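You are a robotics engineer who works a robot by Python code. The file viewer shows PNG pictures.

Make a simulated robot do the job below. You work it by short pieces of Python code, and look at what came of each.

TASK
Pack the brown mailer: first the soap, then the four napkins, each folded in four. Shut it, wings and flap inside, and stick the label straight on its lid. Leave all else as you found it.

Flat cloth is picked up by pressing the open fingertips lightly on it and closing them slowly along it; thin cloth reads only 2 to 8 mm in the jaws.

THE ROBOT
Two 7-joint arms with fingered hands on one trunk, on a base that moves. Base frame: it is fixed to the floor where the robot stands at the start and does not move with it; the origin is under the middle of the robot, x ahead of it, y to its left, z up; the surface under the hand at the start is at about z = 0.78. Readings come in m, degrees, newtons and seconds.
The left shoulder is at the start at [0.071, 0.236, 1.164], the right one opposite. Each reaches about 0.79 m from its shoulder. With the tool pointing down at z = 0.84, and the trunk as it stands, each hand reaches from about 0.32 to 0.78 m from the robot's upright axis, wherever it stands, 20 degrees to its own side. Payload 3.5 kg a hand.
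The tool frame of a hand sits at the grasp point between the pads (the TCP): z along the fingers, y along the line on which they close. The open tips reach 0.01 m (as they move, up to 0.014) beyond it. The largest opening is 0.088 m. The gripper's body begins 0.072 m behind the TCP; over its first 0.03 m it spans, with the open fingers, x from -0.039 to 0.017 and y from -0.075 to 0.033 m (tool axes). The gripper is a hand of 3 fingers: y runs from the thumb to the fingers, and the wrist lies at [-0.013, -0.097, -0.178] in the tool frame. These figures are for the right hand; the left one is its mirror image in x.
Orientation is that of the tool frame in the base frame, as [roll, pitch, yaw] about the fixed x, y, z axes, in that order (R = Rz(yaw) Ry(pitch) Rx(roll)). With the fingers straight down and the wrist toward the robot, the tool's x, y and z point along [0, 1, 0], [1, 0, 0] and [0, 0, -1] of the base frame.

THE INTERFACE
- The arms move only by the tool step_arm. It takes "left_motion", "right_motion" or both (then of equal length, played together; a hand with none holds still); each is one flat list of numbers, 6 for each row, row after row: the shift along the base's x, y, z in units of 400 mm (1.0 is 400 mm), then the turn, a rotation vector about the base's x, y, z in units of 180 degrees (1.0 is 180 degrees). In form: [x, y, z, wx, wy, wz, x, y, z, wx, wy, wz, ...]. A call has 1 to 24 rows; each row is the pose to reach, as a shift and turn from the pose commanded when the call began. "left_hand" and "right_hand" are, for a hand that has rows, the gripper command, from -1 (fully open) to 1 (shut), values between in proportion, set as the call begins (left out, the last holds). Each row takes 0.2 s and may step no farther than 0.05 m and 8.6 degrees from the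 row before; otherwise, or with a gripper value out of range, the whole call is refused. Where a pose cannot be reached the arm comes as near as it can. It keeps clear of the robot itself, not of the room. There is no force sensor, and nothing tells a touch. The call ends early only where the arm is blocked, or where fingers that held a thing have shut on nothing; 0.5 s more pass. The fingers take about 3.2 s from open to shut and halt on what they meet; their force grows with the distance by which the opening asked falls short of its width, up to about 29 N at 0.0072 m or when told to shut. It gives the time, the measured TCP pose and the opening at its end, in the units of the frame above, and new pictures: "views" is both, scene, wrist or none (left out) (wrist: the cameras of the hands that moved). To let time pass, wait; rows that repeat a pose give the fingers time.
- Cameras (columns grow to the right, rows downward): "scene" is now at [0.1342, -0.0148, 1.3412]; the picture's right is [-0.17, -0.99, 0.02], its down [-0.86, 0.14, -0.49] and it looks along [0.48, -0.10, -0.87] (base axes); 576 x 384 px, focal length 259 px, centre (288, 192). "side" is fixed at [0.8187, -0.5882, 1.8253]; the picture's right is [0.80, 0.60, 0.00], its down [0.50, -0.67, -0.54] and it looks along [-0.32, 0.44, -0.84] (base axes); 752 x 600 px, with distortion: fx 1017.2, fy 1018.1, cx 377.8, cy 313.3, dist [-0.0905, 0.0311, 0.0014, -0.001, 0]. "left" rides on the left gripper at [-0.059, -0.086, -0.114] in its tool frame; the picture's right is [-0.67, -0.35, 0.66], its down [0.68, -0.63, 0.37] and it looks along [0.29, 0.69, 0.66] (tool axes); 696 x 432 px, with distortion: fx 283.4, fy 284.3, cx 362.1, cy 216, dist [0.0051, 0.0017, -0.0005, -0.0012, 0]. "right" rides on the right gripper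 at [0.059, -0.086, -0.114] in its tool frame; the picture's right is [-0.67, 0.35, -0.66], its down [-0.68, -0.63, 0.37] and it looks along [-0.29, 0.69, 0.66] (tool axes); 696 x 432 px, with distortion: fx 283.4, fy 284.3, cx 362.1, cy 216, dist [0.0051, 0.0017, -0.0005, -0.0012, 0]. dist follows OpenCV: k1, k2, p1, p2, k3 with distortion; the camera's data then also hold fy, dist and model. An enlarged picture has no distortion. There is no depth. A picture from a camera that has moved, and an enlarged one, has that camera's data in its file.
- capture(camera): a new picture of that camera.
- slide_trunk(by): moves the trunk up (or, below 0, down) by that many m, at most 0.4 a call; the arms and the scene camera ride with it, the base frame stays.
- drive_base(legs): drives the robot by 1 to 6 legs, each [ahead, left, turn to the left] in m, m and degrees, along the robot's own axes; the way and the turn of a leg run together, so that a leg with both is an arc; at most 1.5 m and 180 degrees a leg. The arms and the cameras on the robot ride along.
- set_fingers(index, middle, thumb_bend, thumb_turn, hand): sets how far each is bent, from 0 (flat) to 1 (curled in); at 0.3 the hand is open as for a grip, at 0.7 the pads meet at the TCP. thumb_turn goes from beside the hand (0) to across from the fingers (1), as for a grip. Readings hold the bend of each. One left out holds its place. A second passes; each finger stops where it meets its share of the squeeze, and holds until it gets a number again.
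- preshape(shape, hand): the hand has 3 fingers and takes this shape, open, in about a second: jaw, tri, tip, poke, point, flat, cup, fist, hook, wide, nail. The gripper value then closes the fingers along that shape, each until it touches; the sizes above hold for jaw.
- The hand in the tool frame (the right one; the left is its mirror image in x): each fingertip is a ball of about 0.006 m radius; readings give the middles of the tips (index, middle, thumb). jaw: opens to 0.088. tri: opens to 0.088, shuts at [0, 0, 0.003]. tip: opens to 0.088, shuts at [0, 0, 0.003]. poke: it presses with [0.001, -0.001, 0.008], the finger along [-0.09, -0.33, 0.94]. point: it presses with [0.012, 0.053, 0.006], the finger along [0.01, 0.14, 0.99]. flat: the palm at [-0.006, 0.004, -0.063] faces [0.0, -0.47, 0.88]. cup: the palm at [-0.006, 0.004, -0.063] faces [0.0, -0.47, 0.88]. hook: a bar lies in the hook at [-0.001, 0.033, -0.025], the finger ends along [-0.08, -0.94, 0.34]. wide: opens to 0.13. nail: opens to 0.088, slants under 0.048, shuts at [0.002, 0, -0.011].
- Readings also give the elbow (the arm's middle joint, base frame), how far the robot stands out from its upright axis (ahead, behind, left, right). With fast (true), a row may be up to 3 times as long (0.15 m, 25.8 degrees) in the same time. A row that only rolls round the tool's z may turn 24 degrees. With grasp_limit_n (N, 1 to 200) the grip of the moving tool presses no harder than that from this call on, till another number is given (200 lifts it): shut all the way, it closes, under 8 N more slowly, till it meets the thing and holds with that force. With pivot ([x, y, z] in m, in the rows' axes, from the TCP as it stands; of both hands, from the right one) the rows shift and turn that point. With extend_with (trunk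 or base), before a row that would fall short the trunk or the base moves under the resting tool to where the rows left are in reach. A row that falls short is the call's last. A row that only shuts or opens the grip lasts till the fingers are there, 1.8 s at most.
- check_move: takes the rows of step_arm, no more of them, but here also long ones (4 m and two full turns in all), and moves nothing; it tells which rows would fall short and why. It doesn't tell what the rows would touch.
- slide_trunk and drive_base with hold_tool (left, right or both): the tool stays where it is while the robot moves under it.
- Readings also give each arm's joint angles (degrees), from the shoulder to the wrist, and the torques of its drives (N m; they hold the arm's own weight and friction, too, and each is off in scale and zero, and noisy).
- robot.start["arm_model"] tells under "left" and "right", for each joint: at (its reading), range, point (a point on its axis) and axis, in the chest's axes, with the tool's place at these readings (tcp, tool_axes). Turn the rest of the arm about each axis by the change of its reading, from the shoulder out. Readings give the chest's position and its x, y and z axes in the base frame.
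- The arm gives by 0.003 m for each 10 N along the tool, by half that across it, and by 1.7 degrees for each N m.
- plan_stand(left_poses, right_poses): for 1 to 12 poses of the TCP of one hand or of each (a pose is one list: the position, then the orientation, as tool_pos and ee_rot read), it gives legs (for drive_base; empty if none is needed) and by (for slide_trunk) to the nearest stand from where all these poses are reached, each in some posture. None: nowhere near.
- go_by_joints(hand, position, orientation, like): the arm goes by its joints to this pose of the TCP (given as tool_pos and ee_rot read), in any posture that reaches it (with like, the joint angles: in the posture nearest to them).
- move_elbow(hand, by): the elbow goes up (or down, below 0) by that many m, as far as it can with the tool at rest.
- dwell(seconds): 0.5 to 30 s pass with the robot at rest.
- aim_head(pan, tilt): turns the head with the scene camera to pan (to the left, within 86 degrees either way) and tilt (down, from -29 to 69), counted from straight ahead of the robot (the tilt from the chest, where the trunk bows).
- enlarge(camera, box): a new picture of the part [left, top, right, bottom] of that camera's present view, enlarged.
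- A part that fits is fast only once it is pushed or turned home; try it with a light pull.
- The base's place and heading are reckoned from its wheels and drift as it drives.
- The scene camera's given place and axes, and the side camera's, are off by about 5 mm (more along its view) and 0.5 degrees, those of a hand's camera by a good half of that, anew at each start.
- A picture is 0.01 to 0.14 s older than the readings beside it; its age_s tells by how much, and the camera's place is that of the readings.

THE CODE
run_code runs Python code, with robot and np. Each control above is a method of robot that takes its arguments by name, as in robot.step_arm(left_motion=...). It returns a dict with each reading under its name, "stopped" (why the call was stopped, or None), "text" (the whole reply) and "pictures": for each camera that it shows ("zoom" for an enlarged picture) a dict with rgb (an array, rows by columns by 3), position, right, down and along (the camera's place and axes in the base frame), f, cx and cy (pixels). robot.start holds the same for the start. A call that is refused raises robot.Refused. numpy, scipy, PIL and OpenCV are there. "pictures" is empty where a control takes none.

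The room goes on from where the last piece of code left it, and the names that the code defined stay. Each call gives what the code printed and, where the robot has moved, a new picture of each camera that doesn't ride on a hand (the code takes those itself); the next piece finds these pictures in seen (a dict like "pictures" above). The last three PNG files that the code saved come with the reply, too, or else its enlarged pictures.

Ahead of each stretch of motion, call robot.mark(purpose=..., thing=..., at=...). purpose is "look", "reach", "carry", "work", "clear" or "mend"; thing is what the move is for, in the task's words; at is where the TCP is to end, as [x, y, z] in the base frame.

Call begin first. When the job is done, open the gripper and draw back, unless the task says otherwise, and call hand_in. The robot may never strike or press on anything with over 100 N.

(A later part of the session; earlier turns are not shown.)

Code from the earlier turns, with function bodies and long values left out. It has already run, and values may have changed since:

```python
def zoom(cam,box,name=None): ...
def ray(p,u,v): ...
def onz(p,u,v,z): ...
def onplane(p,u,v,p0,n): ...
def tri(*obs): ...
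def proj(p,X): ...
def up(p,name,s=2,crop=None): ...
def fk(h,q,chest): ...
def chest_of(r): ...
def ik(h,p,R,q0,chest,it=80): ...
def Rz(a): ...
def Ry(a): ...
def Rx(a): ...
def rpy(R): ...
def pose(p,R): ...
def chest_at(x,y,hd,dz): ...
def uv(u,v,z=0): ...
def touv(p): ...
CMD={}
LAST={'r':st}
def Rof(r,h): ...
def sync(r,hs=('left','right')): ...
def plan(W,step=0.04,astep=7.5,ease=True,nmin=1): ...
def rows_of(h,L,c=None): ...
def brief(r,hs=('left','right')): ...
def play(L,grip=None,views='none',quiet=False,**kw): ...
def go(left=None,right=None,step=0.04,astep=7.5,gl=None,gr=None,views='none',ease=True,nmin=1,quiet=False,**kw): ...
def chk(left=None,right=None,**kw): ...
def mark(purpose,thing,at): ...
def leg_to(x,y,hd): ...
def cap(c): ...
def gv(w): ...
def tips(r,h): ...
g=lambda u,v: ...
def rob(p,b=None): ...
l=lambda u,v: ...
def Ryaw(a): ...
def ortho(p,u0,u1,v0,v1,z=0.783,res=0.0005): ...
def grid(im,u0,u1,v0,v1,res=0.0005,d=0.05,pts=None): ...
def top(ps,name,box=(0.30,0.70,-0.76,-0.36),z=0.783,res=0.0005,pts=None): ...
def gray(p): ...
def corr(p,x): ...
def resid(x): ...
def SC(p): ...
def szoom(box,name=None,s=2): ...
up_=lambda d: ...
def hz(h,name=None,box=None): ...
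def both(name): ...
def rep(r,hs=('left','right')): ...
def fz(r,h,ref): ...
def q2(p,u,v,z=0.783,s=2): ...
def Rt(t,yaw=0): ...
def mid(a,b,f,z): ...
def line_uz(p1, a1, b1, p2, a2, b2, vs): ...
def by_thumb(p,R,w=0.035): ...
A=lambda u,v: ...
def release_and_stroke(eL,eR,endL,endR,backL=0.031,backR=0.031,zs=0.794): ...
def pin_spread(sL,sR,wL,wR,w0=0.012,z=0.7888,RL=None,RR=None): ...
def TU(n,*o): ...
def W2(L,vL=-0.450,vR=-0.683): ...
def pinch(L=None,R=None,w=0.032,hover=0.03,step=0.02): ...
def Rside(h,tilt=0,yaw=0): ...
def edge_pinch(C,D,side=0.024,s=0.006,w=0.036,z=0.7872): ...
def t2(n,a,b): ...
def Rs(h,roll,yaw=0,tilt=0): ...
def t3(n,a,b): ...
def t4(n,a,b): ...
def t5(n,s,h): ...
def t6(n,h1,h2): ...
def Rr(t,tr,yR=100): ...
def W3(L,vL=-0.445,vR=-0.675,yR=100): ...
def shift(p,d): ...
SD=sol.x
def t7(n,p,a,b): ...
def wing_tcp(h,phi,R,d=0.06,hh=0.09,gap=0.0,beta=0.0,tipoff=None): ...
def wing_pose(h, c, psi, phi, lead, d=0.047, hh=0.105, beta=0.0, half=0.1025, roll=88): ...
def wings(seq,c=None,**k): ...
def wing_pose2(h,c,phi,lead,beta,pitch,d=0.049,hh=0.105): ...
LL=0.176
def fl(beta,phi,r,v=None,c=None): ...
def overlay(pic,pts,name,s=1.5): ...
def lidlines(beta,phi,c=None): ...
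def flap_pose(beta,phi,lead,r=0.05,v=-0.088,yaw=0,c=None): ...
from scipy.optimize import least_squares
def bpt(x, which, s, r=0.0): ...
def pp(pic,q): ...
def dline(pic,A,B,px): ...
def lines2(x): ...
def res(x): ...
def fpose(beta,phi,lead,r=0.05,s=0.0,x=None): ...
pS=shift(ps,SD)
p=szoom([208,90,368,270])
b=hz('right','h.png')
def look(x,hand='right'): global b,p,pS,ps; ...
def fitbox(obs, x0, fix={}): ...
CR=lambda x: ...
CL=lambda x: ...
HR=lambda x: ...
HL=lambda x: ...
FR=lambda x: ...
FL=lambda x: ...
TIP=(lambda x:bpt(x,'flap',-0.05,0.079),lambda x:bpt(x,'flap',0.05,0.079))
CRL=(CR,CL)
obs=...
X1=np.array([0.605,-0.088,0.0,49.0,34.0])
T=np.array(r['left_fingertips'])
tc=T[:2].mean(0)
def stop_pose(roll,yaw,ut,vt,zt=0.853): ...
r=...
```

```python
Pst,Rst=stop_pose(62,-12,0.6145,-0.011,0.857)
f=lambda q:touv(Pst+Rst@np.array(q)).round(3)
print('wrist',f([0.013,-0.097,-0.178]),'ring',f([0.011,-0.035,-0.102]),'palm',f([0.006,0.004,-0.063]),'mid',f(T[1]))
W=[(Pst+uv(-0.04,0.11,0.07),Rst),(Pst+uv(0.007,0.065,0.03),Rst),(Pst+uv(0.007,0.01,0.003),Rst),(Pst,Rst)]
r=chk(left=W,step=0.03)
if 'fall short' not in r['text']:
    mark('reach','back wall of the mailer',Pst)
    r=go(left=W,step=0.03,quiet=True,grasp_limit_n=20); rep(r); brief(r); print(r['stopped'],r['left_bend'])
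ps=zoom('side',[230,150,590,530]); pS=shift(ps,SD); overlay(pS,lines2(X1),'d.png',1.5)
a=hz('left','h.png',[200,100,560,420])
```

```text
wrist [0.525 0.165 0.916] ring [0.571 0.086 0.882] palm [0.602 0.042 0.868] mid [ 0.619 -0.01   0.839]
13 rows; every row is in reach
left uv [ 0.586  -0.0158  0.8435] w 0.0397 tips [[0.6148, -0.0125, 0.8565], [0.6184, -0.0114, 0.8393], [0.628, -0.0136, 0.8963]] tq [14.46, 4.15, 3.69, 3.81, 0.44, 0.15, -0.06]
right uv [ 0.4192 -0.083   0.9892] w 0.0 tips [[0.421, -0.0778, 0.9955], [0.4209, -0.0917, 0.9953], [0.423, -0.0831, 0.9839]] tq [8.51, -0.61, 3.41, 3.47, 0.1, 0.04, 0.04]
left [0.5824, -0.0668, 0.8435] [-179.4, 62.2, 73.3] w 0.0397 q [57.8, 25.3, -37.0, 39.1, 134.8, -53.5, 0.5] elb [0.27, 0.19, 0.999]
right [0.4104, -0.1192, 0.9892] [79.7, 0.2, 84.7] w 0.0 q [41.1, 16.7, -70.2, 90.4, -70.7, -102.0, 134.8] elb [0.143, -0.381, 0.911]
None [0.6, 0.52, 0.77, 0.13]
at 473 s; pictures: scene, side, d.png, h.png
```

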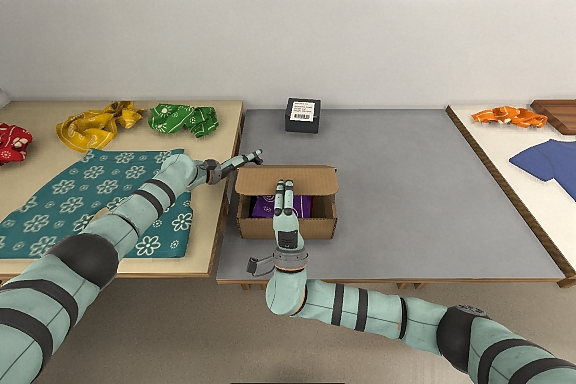

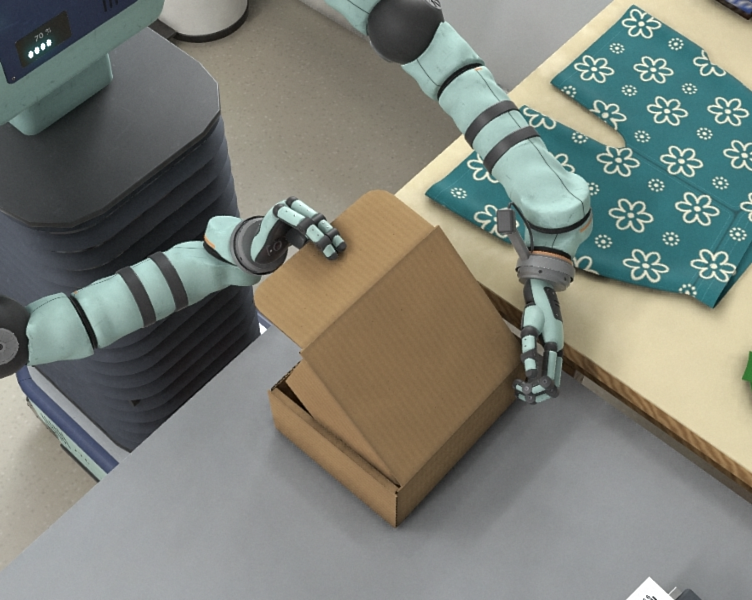

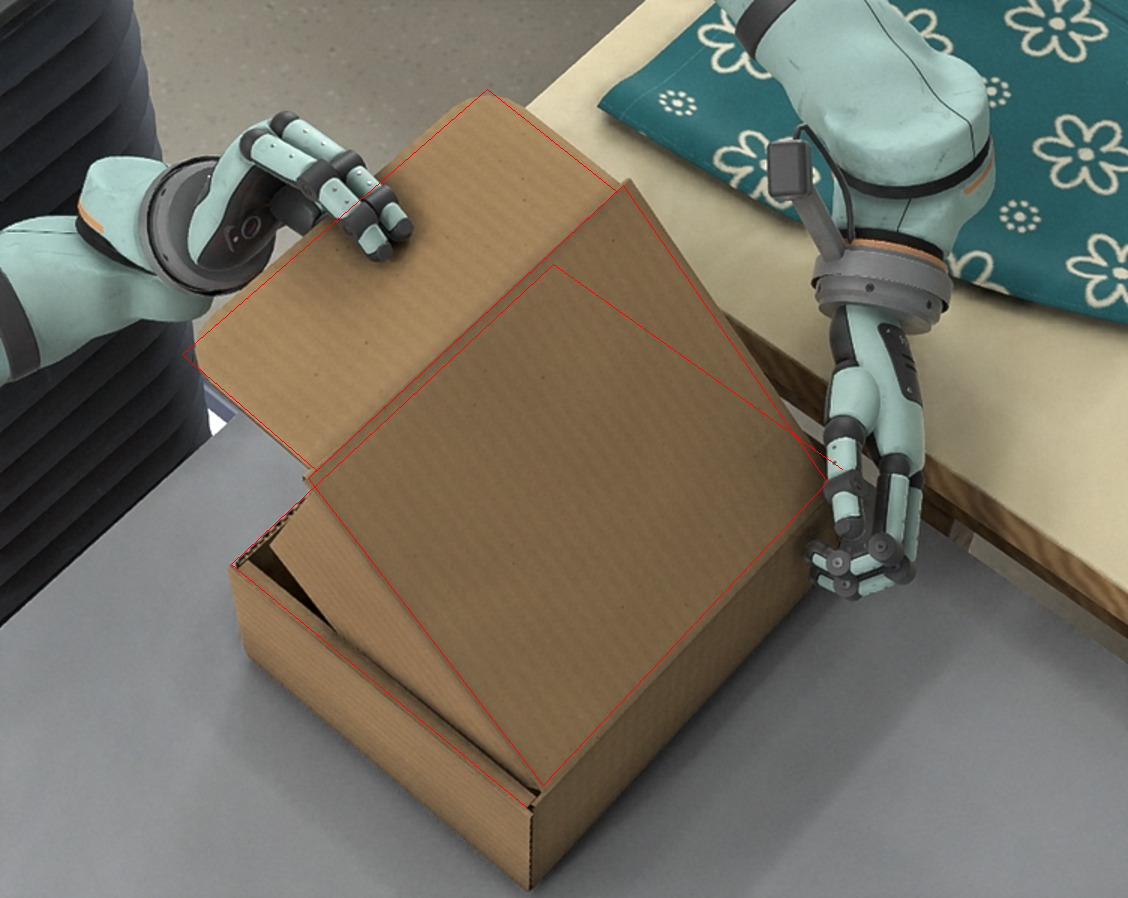

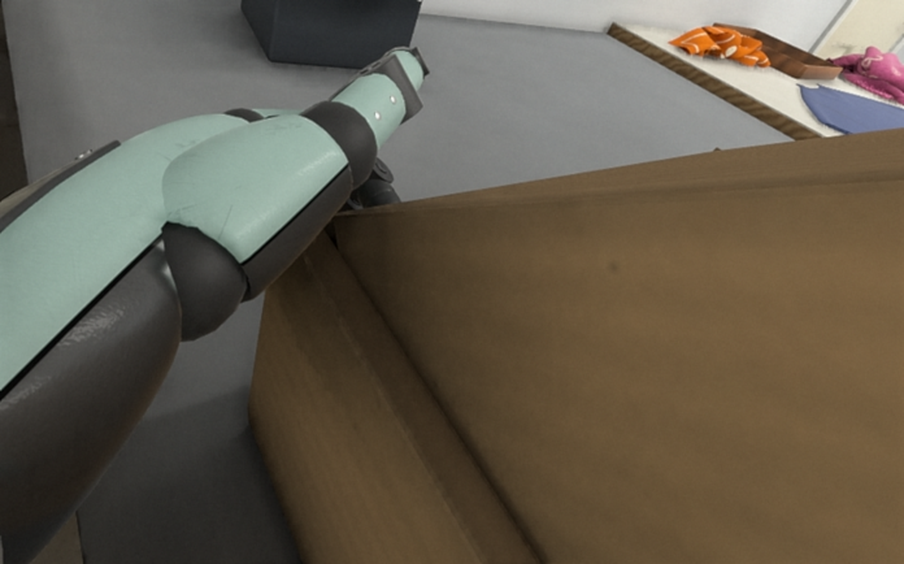

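```python
ref=LAST['r']
X0=np.array([0.606,-0.0845,0.0,49.0,34.0])
print(touv(fpose(49.5,34,17.5)[0]),touv(CMD['right'][0]))
seq=[fpose(49.5,46,7),fpose(49.5,58,-5),fpose(49.5,70,-16)]
r=chk(right=seq,step=0.006)
if 'fall short' not in r['text']:
    mark('work','flap of the lid',seq[-1][0])
    r=go(right=seq,step=0.006,astep=6,quiet=True,grasp_limit_n=7); rep(r); brief(r,['right']); print(r['stopped'],fz(r,'right',ref),fz(r,'left',ref),r['right_bend'])
def look(x,hand='right'):
    global ps,pS,p,b
    ps=zoom('side',[200,150,580,550]); pS=shift(ps,SD)
    p=szoom([208,130,368,280])
    overlay(p,lines2(x),'s.png',1.6); overlay(pS,lines2(x),'d.png',1.5)
    if hand: b=hz(hand,'h.png')
look([0.606,-0.088,0.5,49.5,70])
```

```text
[ 0.4194 -0.0845  0.9884] [ 0.4192 -0.0845  0.9883]
7 rows; every row is in reach
left uv [ 0.5869 -0.0153  0.844 ] w 0.04 tips [[0.6185, -0.0129, 0.8563], [0.6192, -0.0108, 0.8398], [0.6288, -0.013, 0.8968]] tq [13.99, 1.8, 2.75, 4.1, 0.36, -0.88, -0.1]
right uv [ 0.4236 -0.0832  0.9589] w 0.0 tips [[0.4249, -0.078, 0.9653], [0.4255, -0.0914, 0.9642], [0.4276, -0.0833, 0.9538]] tq [9.24, -1.47, 3.6, 2.42, 0.92, 1.05, 0.09]
right [0.4147, -0.1198, 0.9589] [76.9, 0.3, 85.3] w 0.0 q [39.7, 13.9, -69.9, 80.6, -74.9, -105.1, 144.2] elb [0.137, -0.3679, 0.904]
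None [-6.2 -4.8  1.5] [2.3 2.8 1.1] [0.7, 0.7, 0.7, 1.0]
at 475 s; pictures: scene, side, s.png, d.png, h.png
```

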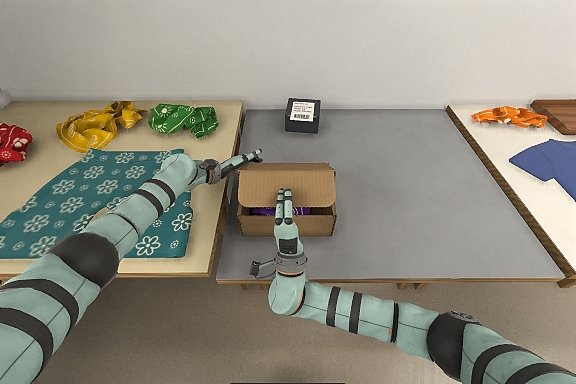

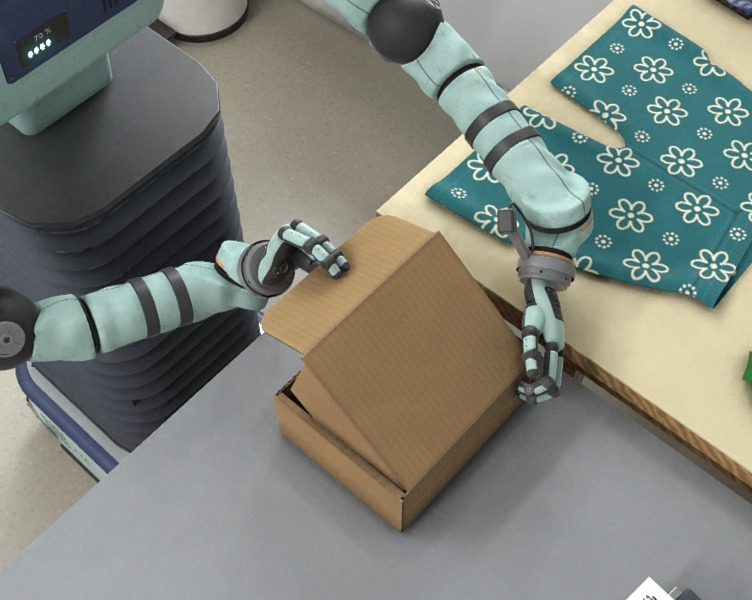

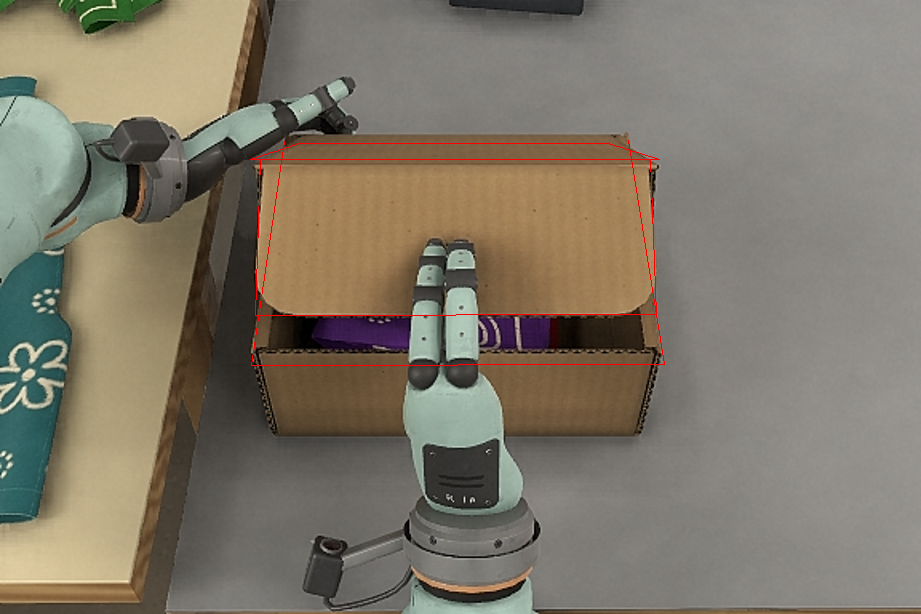

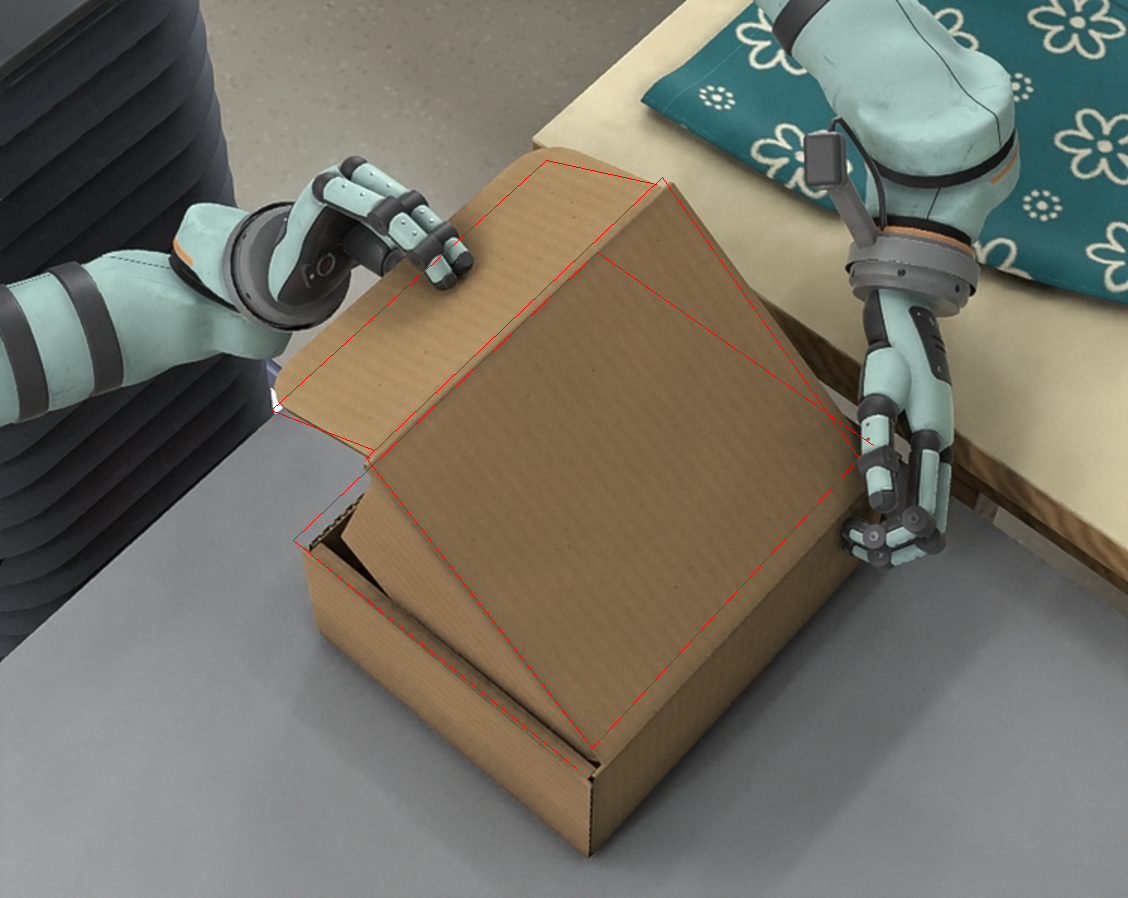

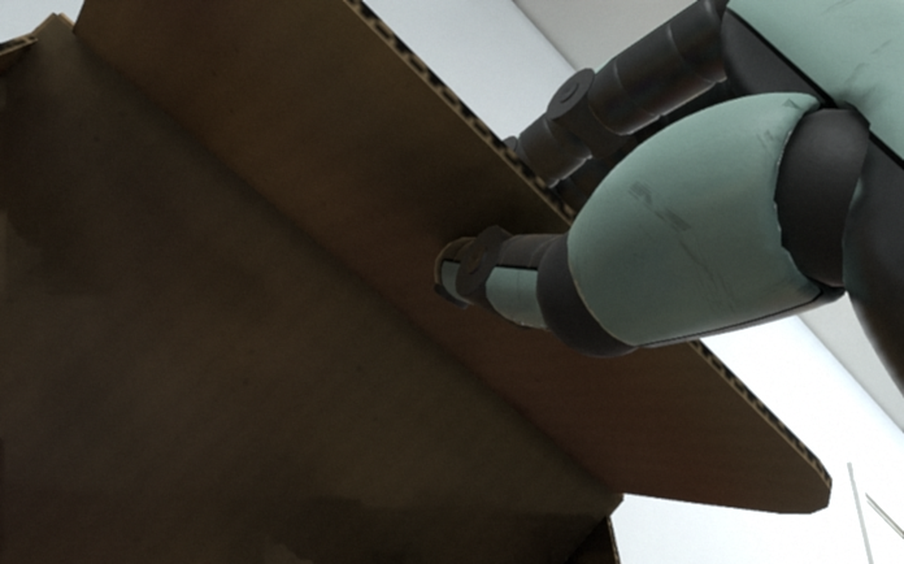

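```python
obs=[(p,1.6,(254,350),FL,1),(p,1.6,(660,350),FR,1),(p,1.6,(255,166),CL,1),(p,1.6,(658,166),CR,1),
     (p,1.6,(340,316),TIP,1),(p,1.6,(580,316),TIP,1),(p,1.6,(450,135),(HR,HL),1),
     (pS,1.5,(367,466),CR,.6),(pS,1.5,(672,184),CL,.6),(pS,1.5,(598,763),HR,.6),(pS,1.5,(305,552),FR,.6),
     (pS,1.5,(340,306),TIP,.6),(pS,1.5,(490,182),TIP,.6),(b,1.3,(400,47),TIP,.3),(b,1.3,(780,422),TIP,.3),(b,1.3,(200,145),CRL,.2),(b,1.3,(615,492),CRL,.2)]
X1=fitbox(obs,[0.615,-0.085,0,52,56])
for rr in (0.048,0.05,0.052): print(bpt(X1,'flap',0,rr))
print(touv(np.array(LAST['r']['right_tool_pos'])+CMD['right'][1]@np.array([0,-0.001,0.003])))
a=hz('left','h.png',[200,100,560,420])
z2=zoom('side',[480,330,600,440]); up(z2,'d.png',1.3)
```

```text
[ 0.614  -0.0899 -0.0357 52.8659 52.8116] [-1.5  1.2  0.1  2.5 -0.1  1.1  0.5  2.5 -2.5 -1.7  0.   0.1  1.2 -2.8  3.1  1.5 -0.9  0.2 -1.9 -4.1 -1.5 -1.1 -0.2 -0.6  0.1]
[ 0.4274 -0.0898  0.9613]
[ 0.4255 -0.0898  0.9607]
[ 0.4236 -0.0898  0.9602]
[ 0.4267 -0.0832  0.9586]
at 475 s; pictures: h.png, d.png
```

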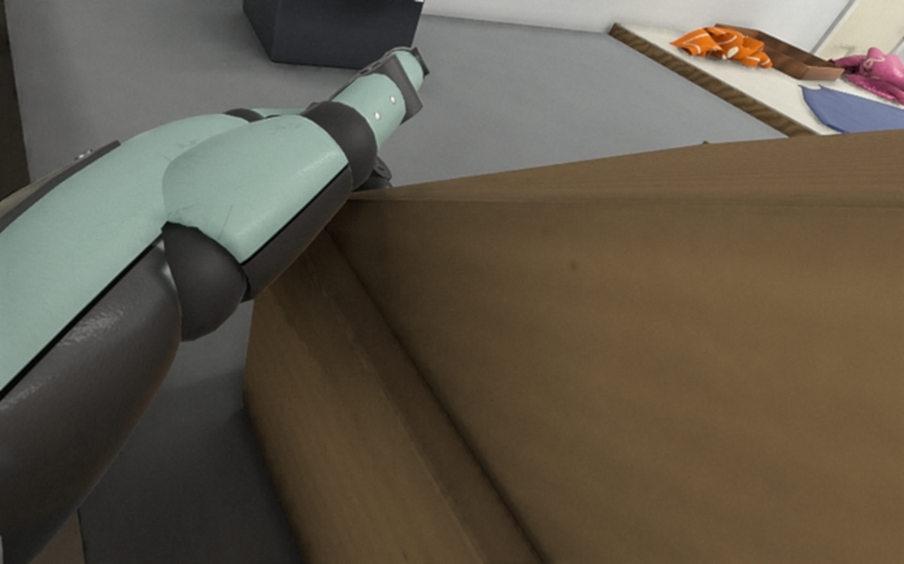

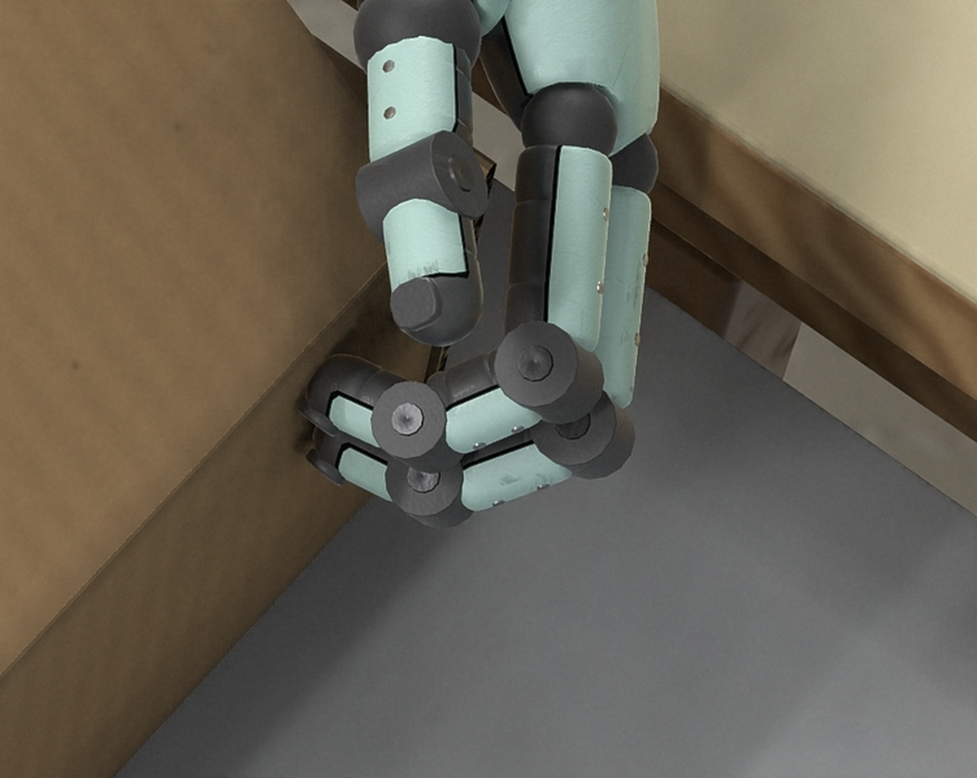

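```python
ref=LAST['r']
X0=np.array([0.6145,-0.0845,0.0,53.0,53.0])
FT=np.array([-0.002,0.006,0.003])
def ppose(beta,phi,ah,r=None,x=None,ft=None):
    x=np.array(X0 if x is None else x,float); x[3]=beta; x[4]=phi
    al=beta+phi
    if r is None: r=0.050-0.006*np.radians(-3-(ah-al))
    n=Rz(x[2])@np.array([np.cos(np.radians(al)),0,np.sin(np.radians(al))])
    R=Rt(-ah,x[2]); C=bpt(x,'flap',0,r)+0.007*n
    ft=FT if ft is None else ft
    return uv(*C)-R@np.array([0,ft[1],ft[2]]),R
print(touv(ppose(53,53,103)[0]),touv(CMD['right'][0]))
seq=[ppose(53.3,60,101),ppose(53.3,67,99)]
full=seq+[ppose(53.3,78,80),ppose(53.3,92,62),ppose(53.5,116,48),ppose(62,114,45),ppose(72,102,45)]
for P,R in full: print(touv(P).round(3),'thumb',touv(P+R@np.array([0,-0.05,0.001])).round(3),'wrist',touv(P+R@np.array([-0.013,-0.097,-0.178])).round(3))
r=chk(right=full,step=0.01)
if 'fall short' not in r['text']:
    mark('work','flap of the lid',seq[-1][0])
    r=go(right=seq,step=0.005,astep=6,quiet=True); rep(r); print(r['stopped'],fz(r,'right',ref),r['right_bend'])
    r=robot.set_fingers(thumb_bend=0.3,hand='right'); LAST['r']=r; rep(r); print(r['right_bend'],r['right_fingertips'])
look([0.6145,-0.089,0,53.3,67])
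```

```text
[ 0.4224 -0.0845  0.9603] [ 0.4255 -0.0845  0.958 ]
[ 0.424 -0.085  0.954] thumb [ 0.434 -0.085  0.905] wrist [ 0.268 -0.098  0.825]
[ 0.426 -0.085  0.949] thumb [ 0.435 -0.085  0.899] wrist [ 0.266 -0.098  0.825]
[ 0.431 -0.085  0.943] thumb [ 0.423 -0.085  0.894] wrist [ 0.239 -0.098  0.879]
[ 0.438 -0.085  0.939] thumb [ 0.416 -0.085  0.894] wrist [ 0.236 -0.098  0.937]
[ 0.453 -0.085  0.935] thumb [ 0.42  -0.085  0.897] wrist [ 0.256 -0.098  0.982]
[ 0.443 -0.085  0.912] thumb [ 0.409 -0.085  0.876] wrist [ 0.249 -0.098  0.97 ]
[ 0.43  -0.085  0.884] thumb [ 0.395 -0.085  0.848] wrist [ 0.235 -0.098  0.942]
15 rows; every row is in reach
left uv [ 0.5872 -0.0152  0.8439] w 0.04 tips [[0.618, -0.0121, 0.8566], [0.6195, -0.0107, 0.8396], [0.6293, -0.013, 0.8966]] tq [13.9, 1.65, 2.74, 4.47, 0.55, -1.26, -0.22]
right uv [ 0.4241 -0.0834  0.9508] w 0.0 tips [[0.4259, -0.0782, 0.9571], [0.4257, -0.0902, 0.9571], [0.4278, -0.0835, 0.9454]] tq [7.63, -0.3, 3.43, 2.36, 1.48, 1.28, 0.01]
None [1.6 2.5 2.2] [0.7, 0.7, 0.7, 1.0]
left uv [ 0.5872 -0.0151  0.8438] w 0.0397 tips [[0.6159, -0.0118, 0.8559], [0.6196, -0.0106, 0.8395], [0.6294, -0.0128, 0.8965]] tq [13.31, 2.17, 2.58, 4.43, 0.41, -0.94, -0.16]
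right uv [ 0.4251 -0.0832  0.9498] w 0.0273 tips [[0.4284, -0.0784, 0.957], [0.428, -0.0911, 0.9572], [0.4346, -0.0876, 0.9154]] tq [8.88, -1.23, 3.58, 3.03, 0.62, 0.61, 0.04]
[0.68, 0.69, 0.33, 1.0] [[0.0048, 0.0066, 0.0044], [-0.0079, 0.0069, 0.004], [-0.0044, -0.0354, 0.0043]]
at 477 s; pictures: scene, side, s.png, d.png, h.png
```

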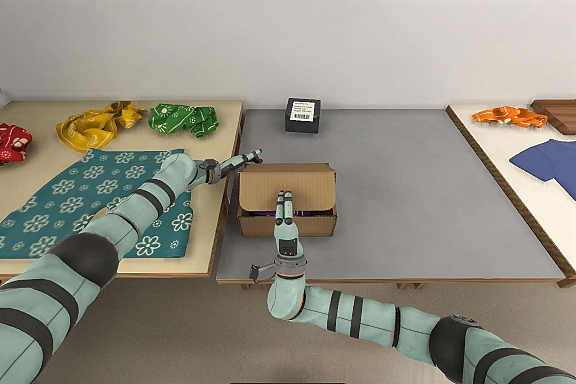

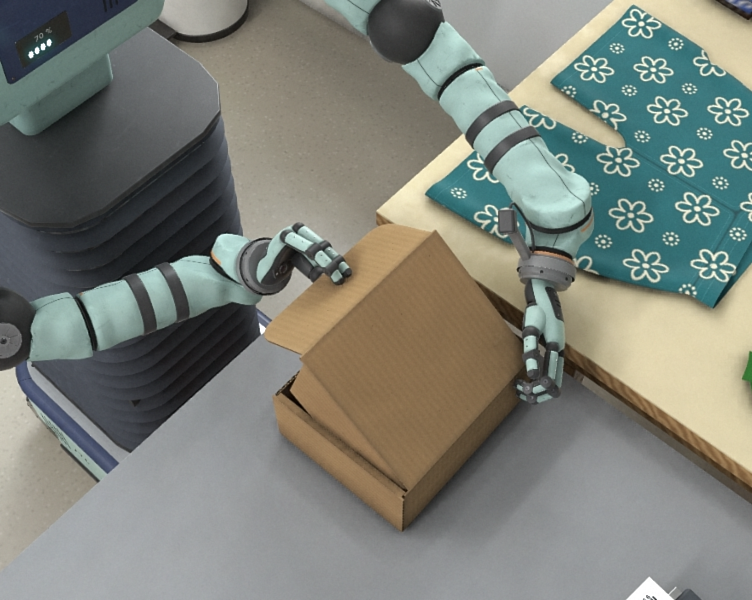

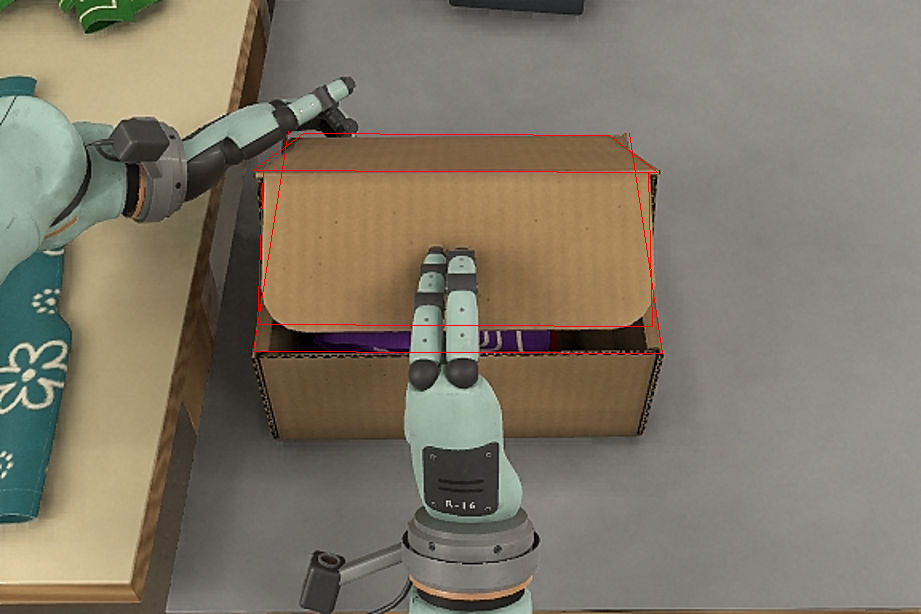

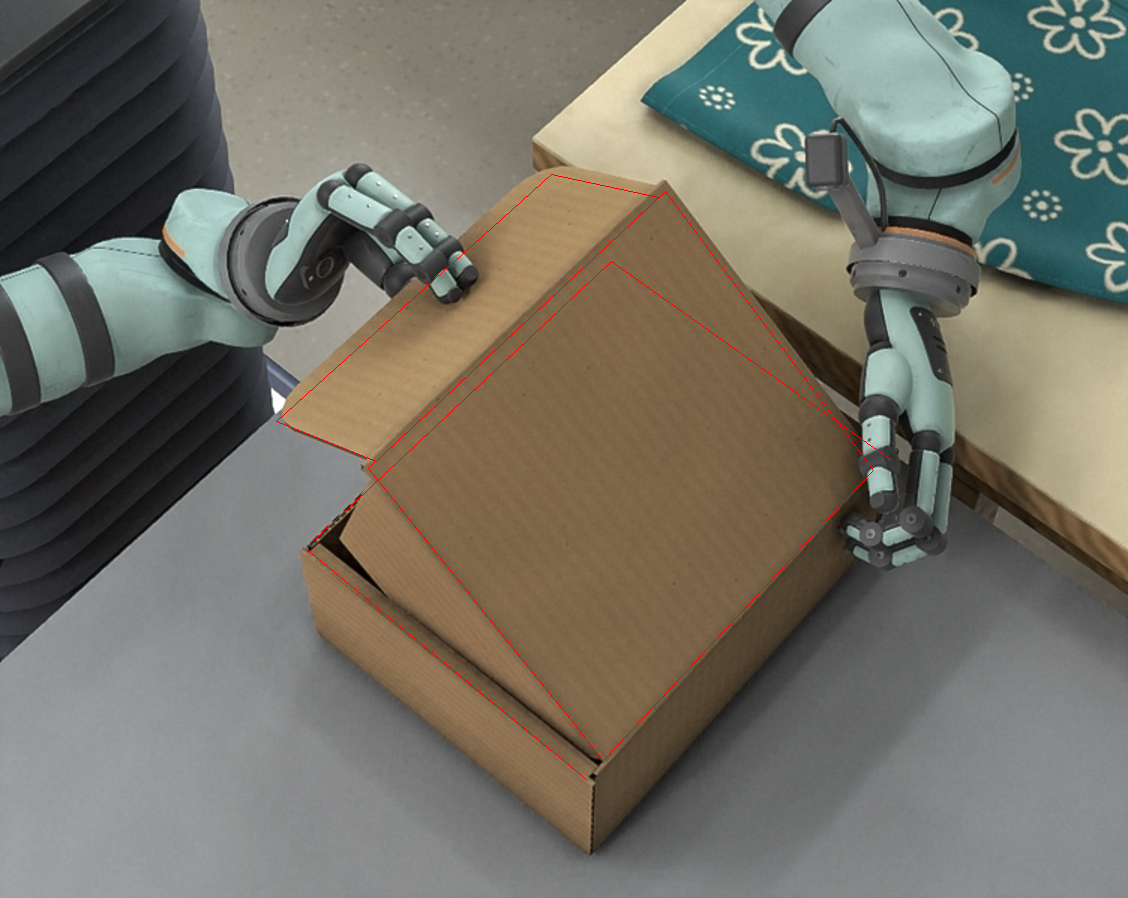

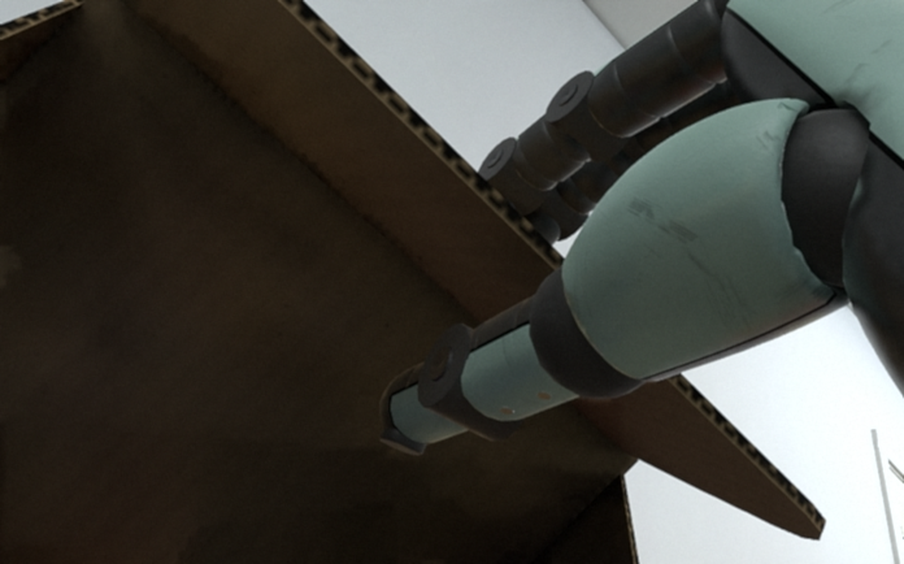

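```python
r=robot.set_fingers(thumb_bend=0.08,hand='right'); LAST['r']=r; print(r['right_bend'],r['right_fingertips'])
TH=np.array(r['right_fingertips'][2]); FT=np.array(r['right_fingertips'][:2]).mean(0)
X0=np.array([0.6135,-0.0845,0.0,53.0,67.0])
print(touv(ppose(53.3,67,99)[0]),touv(CMD['right'][0]))
seq=[ppose(53.3,78,83),ppose(53.3,88,70),ppose(53.3,98,62)]
for P,R in seq: print(touv(P).round(3),'thumb',touv(P+R@TH).round(3))
ref=r
r=chk(right=seq,step=0.005)
if 'fall short' not in r['text'] and TH[1]<-0.045:
    mark('work','flap of the lid',seq[-1][0])
    r=go(right=seq,step=0.005,astep=6,quiet=True); rep(r); print(r['stopped'],fz(r,'right',ref),r['right_bend'])
look([0.6135,-0.089,0,53.3,98])
```

```text
[0.67, 0.68, 0.24, 1.0] [[0.0044, 0.0067, 0.004], [-0.0084, 0.0069, 0.0042], [-0.0076, -0.0577, -0.0023]]
[ 0.4244 -0.0845  0.9476] [ 0.4263 -0.0845  0.9486]
[ 0.429 -0.085  0.942] thumb [ 0.42  -0.092  0.885]
[ 0.434 -0.085  0.939] thumb [ 0.412 -0.092  0.886]
[ 0.44  -0.085  0.937] thumb [ 0.411 -0.092  0.887]
7 rows; every row is in reach
left uv [ 0.5865 -0.0153  0.8439] w 0.04 tips [[0.6158, -0.0121, 0.8571], [0.6188, -0.0109, 0.8397], [0.6284, -0.013, 0.8967]] tq [13.81, 2.58, 2.99, 3.76, 0.43, -0.43, -0.09]
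right uv [ 0.4388 -0.083   0.9375] w 0.051 tips [[0.4445, -0.0789, 0.9386], [0.4447, -0.091, 0.9408], [0.4073, -0.0908, 0.8867]] tq [8.01, -1.75, 3.45, 3.14, 0.13, 0.3, 0.05]
None [2.  0.9 0.3] [0.68, 0.69, 0.15, 1.0]
at 481 s; pictures: scene, side, s.png, d.png, h.png
```

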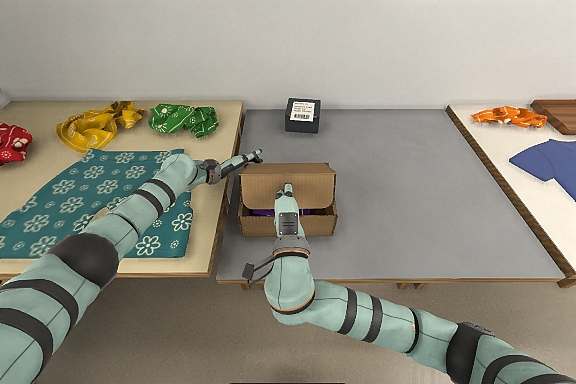

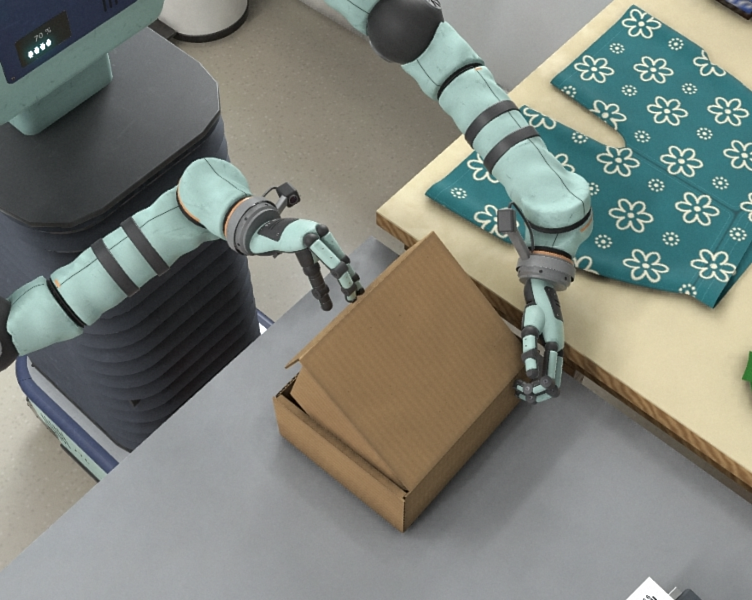

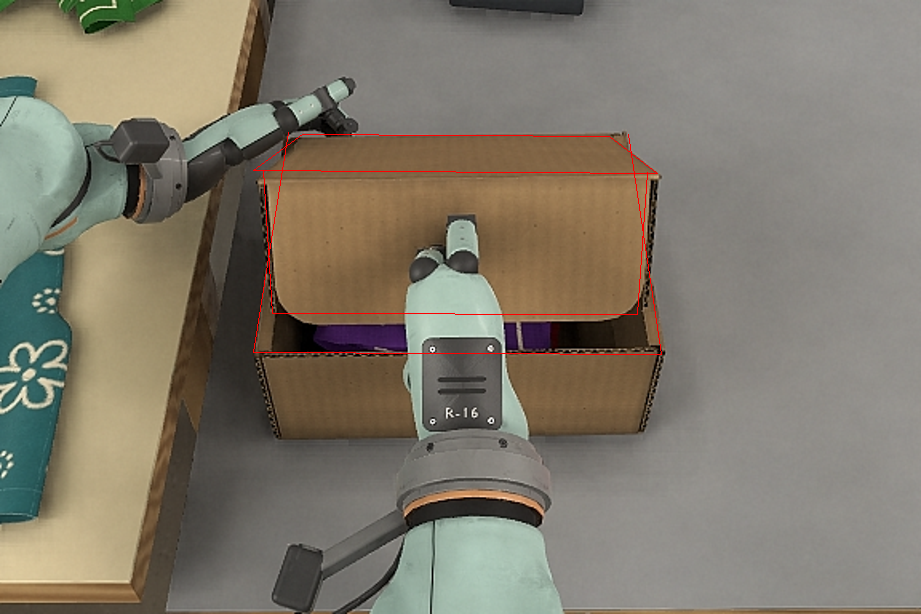

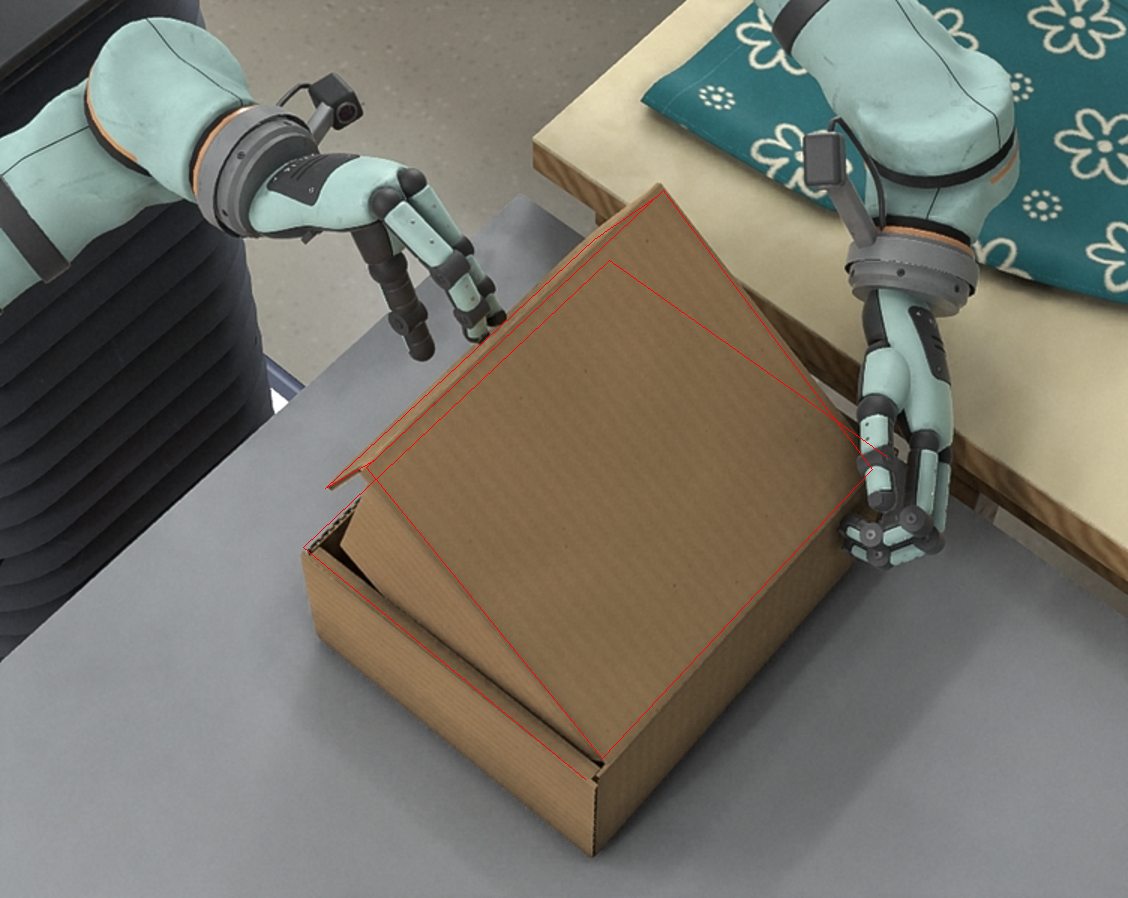

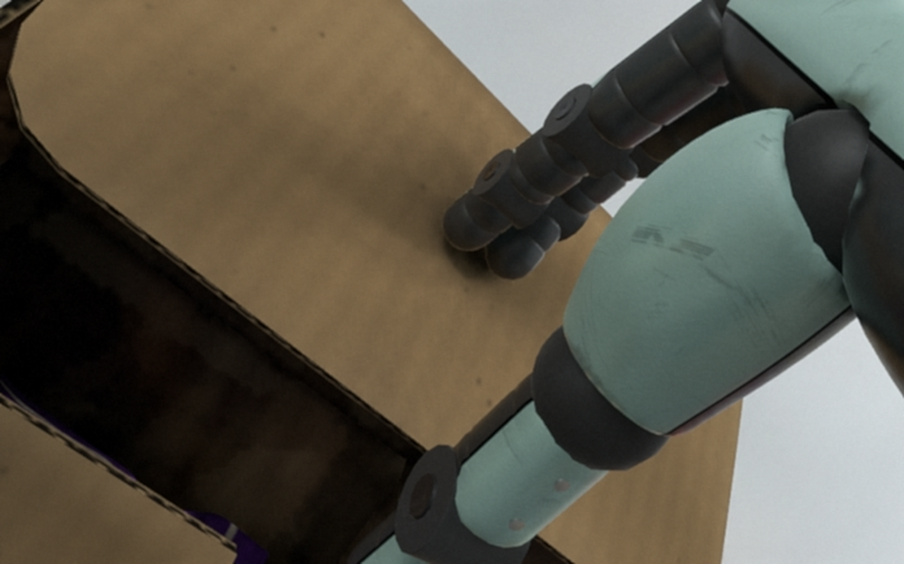

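```python
FRONT=(FL,FR)
obs=[(p,1.6,(256,355),FL,1),(p,1.6,(662,351),FR,1),(p,1.6,(257,180),CL,1),(p,1.6,(661,176),CR,1),
     (p,1.6,(340,322),TIP,1),(p,1.6,(580,320),TIP,1),(p,1.6,(450,134),(HR,HL),1),
     (pS,1.5,(360,469),CR,.6),(pS,1.5,(661,185),CL,.6),(pS,1.5,(602,762),HR,.6),(pS,1.5,(303,555),FR,.6),
     (b,1.3,(100,202),TIP,.5),(b,1.3,(350,395),TIP,.5),(b,1.3,(450,50),CRL,.3),(b,1.3,(600,205),CRL,.3),(b,1.3,(30,415),FRONT,.5),(b,1.3,(200,523),FRONT,.5)]
X1=fitbox(obs,[0.6135,-0.089,0,54,97])
print('tip',bpt(X1,'flap',0,0.079),'front',bpt(X1,'box',0,(-0.18,0.001)))
r=LAST['r']; C=np.mean([touv(t) for t in tips(r,'right')[:2]],0); cr=bpt(X1,'flap',0,0); al=np.radians(X1[3]+X1[4])
print('finger r, off',np.dot(C-cr,[-np.sin(al),0,np.cos(al)]),np.dot(C-cr,[np.cos(al),0,np.sin(al)]))
def edge3(pa,sa,A,pb,sb,B,v=-0.089):
    # a line seen in two pictures -> its point at v
    def pl(pic,s,Q):
        ds=[np.array(pic['along'])+(q[0]/s-pic['cx'])/pic['f']*np.array(pic['right'])+(q[1]/s-pic['cy'])/pic['f']*np.array(pic['down']) for q in Q]
        n=touv(np.cross(*ds)); return n,n@touv(pic['position'])
    n1,d1=pl(pa,sa,A); n2,d2=pl(pb,sb,B)
    return np.linalg.solve(np.array([n1,n2,[0,1,0]]),[d1,d2,v])
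print('tip',edge3(p,1.6,[(340,322),(580,320)],b,1.3,[(100,202),(350,395)]),'rim',edge3(p,1.6,[(300,354.5),(620,351.5)],b,1.3,[(30,415),(200,523)]),'crease',edge3(p,1.6,[(257,180),(661,176)],b,1.3,[(450,50),(600,205)]))
```

```text
[  0.6116  -0.088    1.1563  54.4236 101.0443] [-1.1  2.3  1.1  1.8 -0.2  2.  -0.1  2.2 -1.4 -1.8  2.1  0.4  0.8 -3.8  1.9  0.8 -1.8 -0.1 -2.1 -1.4 -1.2  2.1  1.9  3.9  3.2]
tip [ 0.4356 -0.0916  0.8985] front [ 0.4316 -0.0917  0.869 ]
finger r, off 0.03781452621057301 0.008921784161859075
tip [ 0.4341 -0.089   0.8982] rim [ 0.4358 -0.089   0.8662] crease [ 0.4683 -0.089   0.9729]
at 481 s; pictures: none, as the robot has not moved
```

```python
def fc(x,beta,phi,r,off=0.0085):
    x=np.array(x,float); x[3]=beta; x[4]=phi; al=np.radians(beta+phi)
    return bpt(x,'flap',0,r)+off*(Rz(x[2])@np.array([np.cos(al),0,np.sin(al)]))
Pc,Rc=CMD['right']; C0=fc(X1,X1[3],X1[4],0.038); al0=X1[3]+X1[4]
def dp(beta,phi):
    r_=0.038-0.006*np.radians(beta+phi-al0)
    return Pc+uv(*(fc(X1,beta,phi,r_)-C0)),Rc
seq=[dp(56.5,105.5),dp(60.5,107)]
for P,R in seq: print(touv(P).round(4))
ref=LAST['r']
mark('work','flap of the lid',seq[-1][0])
r=go(right=seq,step=0.005,quiet=True); rep(r); print(r['stopped'],fz(r,'right',ref),r['right_bend'])
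look([*X1[:3],60.5,107])
```

```text
[ 0.44   -0.0845  0.9295]
[ 0.437  -0.0846  0.9178]
left uv [ 0.5865 -0.0152  0.8438] w 0.04 tips [[0.6158, -0.012, 0.857], [0.6188, -0.0108, 0.8396], [0.6284, -0.013, 0.8966]] tq [13.63, 2.46, 2.76, 4.3, 0.35, -0.4, -0.15]
right uv [ 0.4357 -0.0827  0.9189] w 0.0525 tips [[0.4417, -0.0784, 0.9216], [0.4422, -0.091, 0.9233], [0.4036, -0.0899, 0.8666]] tq [8.41, -0.39, 3.78, 3.39, 0.18, 0.11, -0.03]
None [ 0.   2.2 -0.8] [0.69, 0.68, 0.12, 1.0]
at 482 s; pictures: scene, side, s.png, d.png, h.png
```

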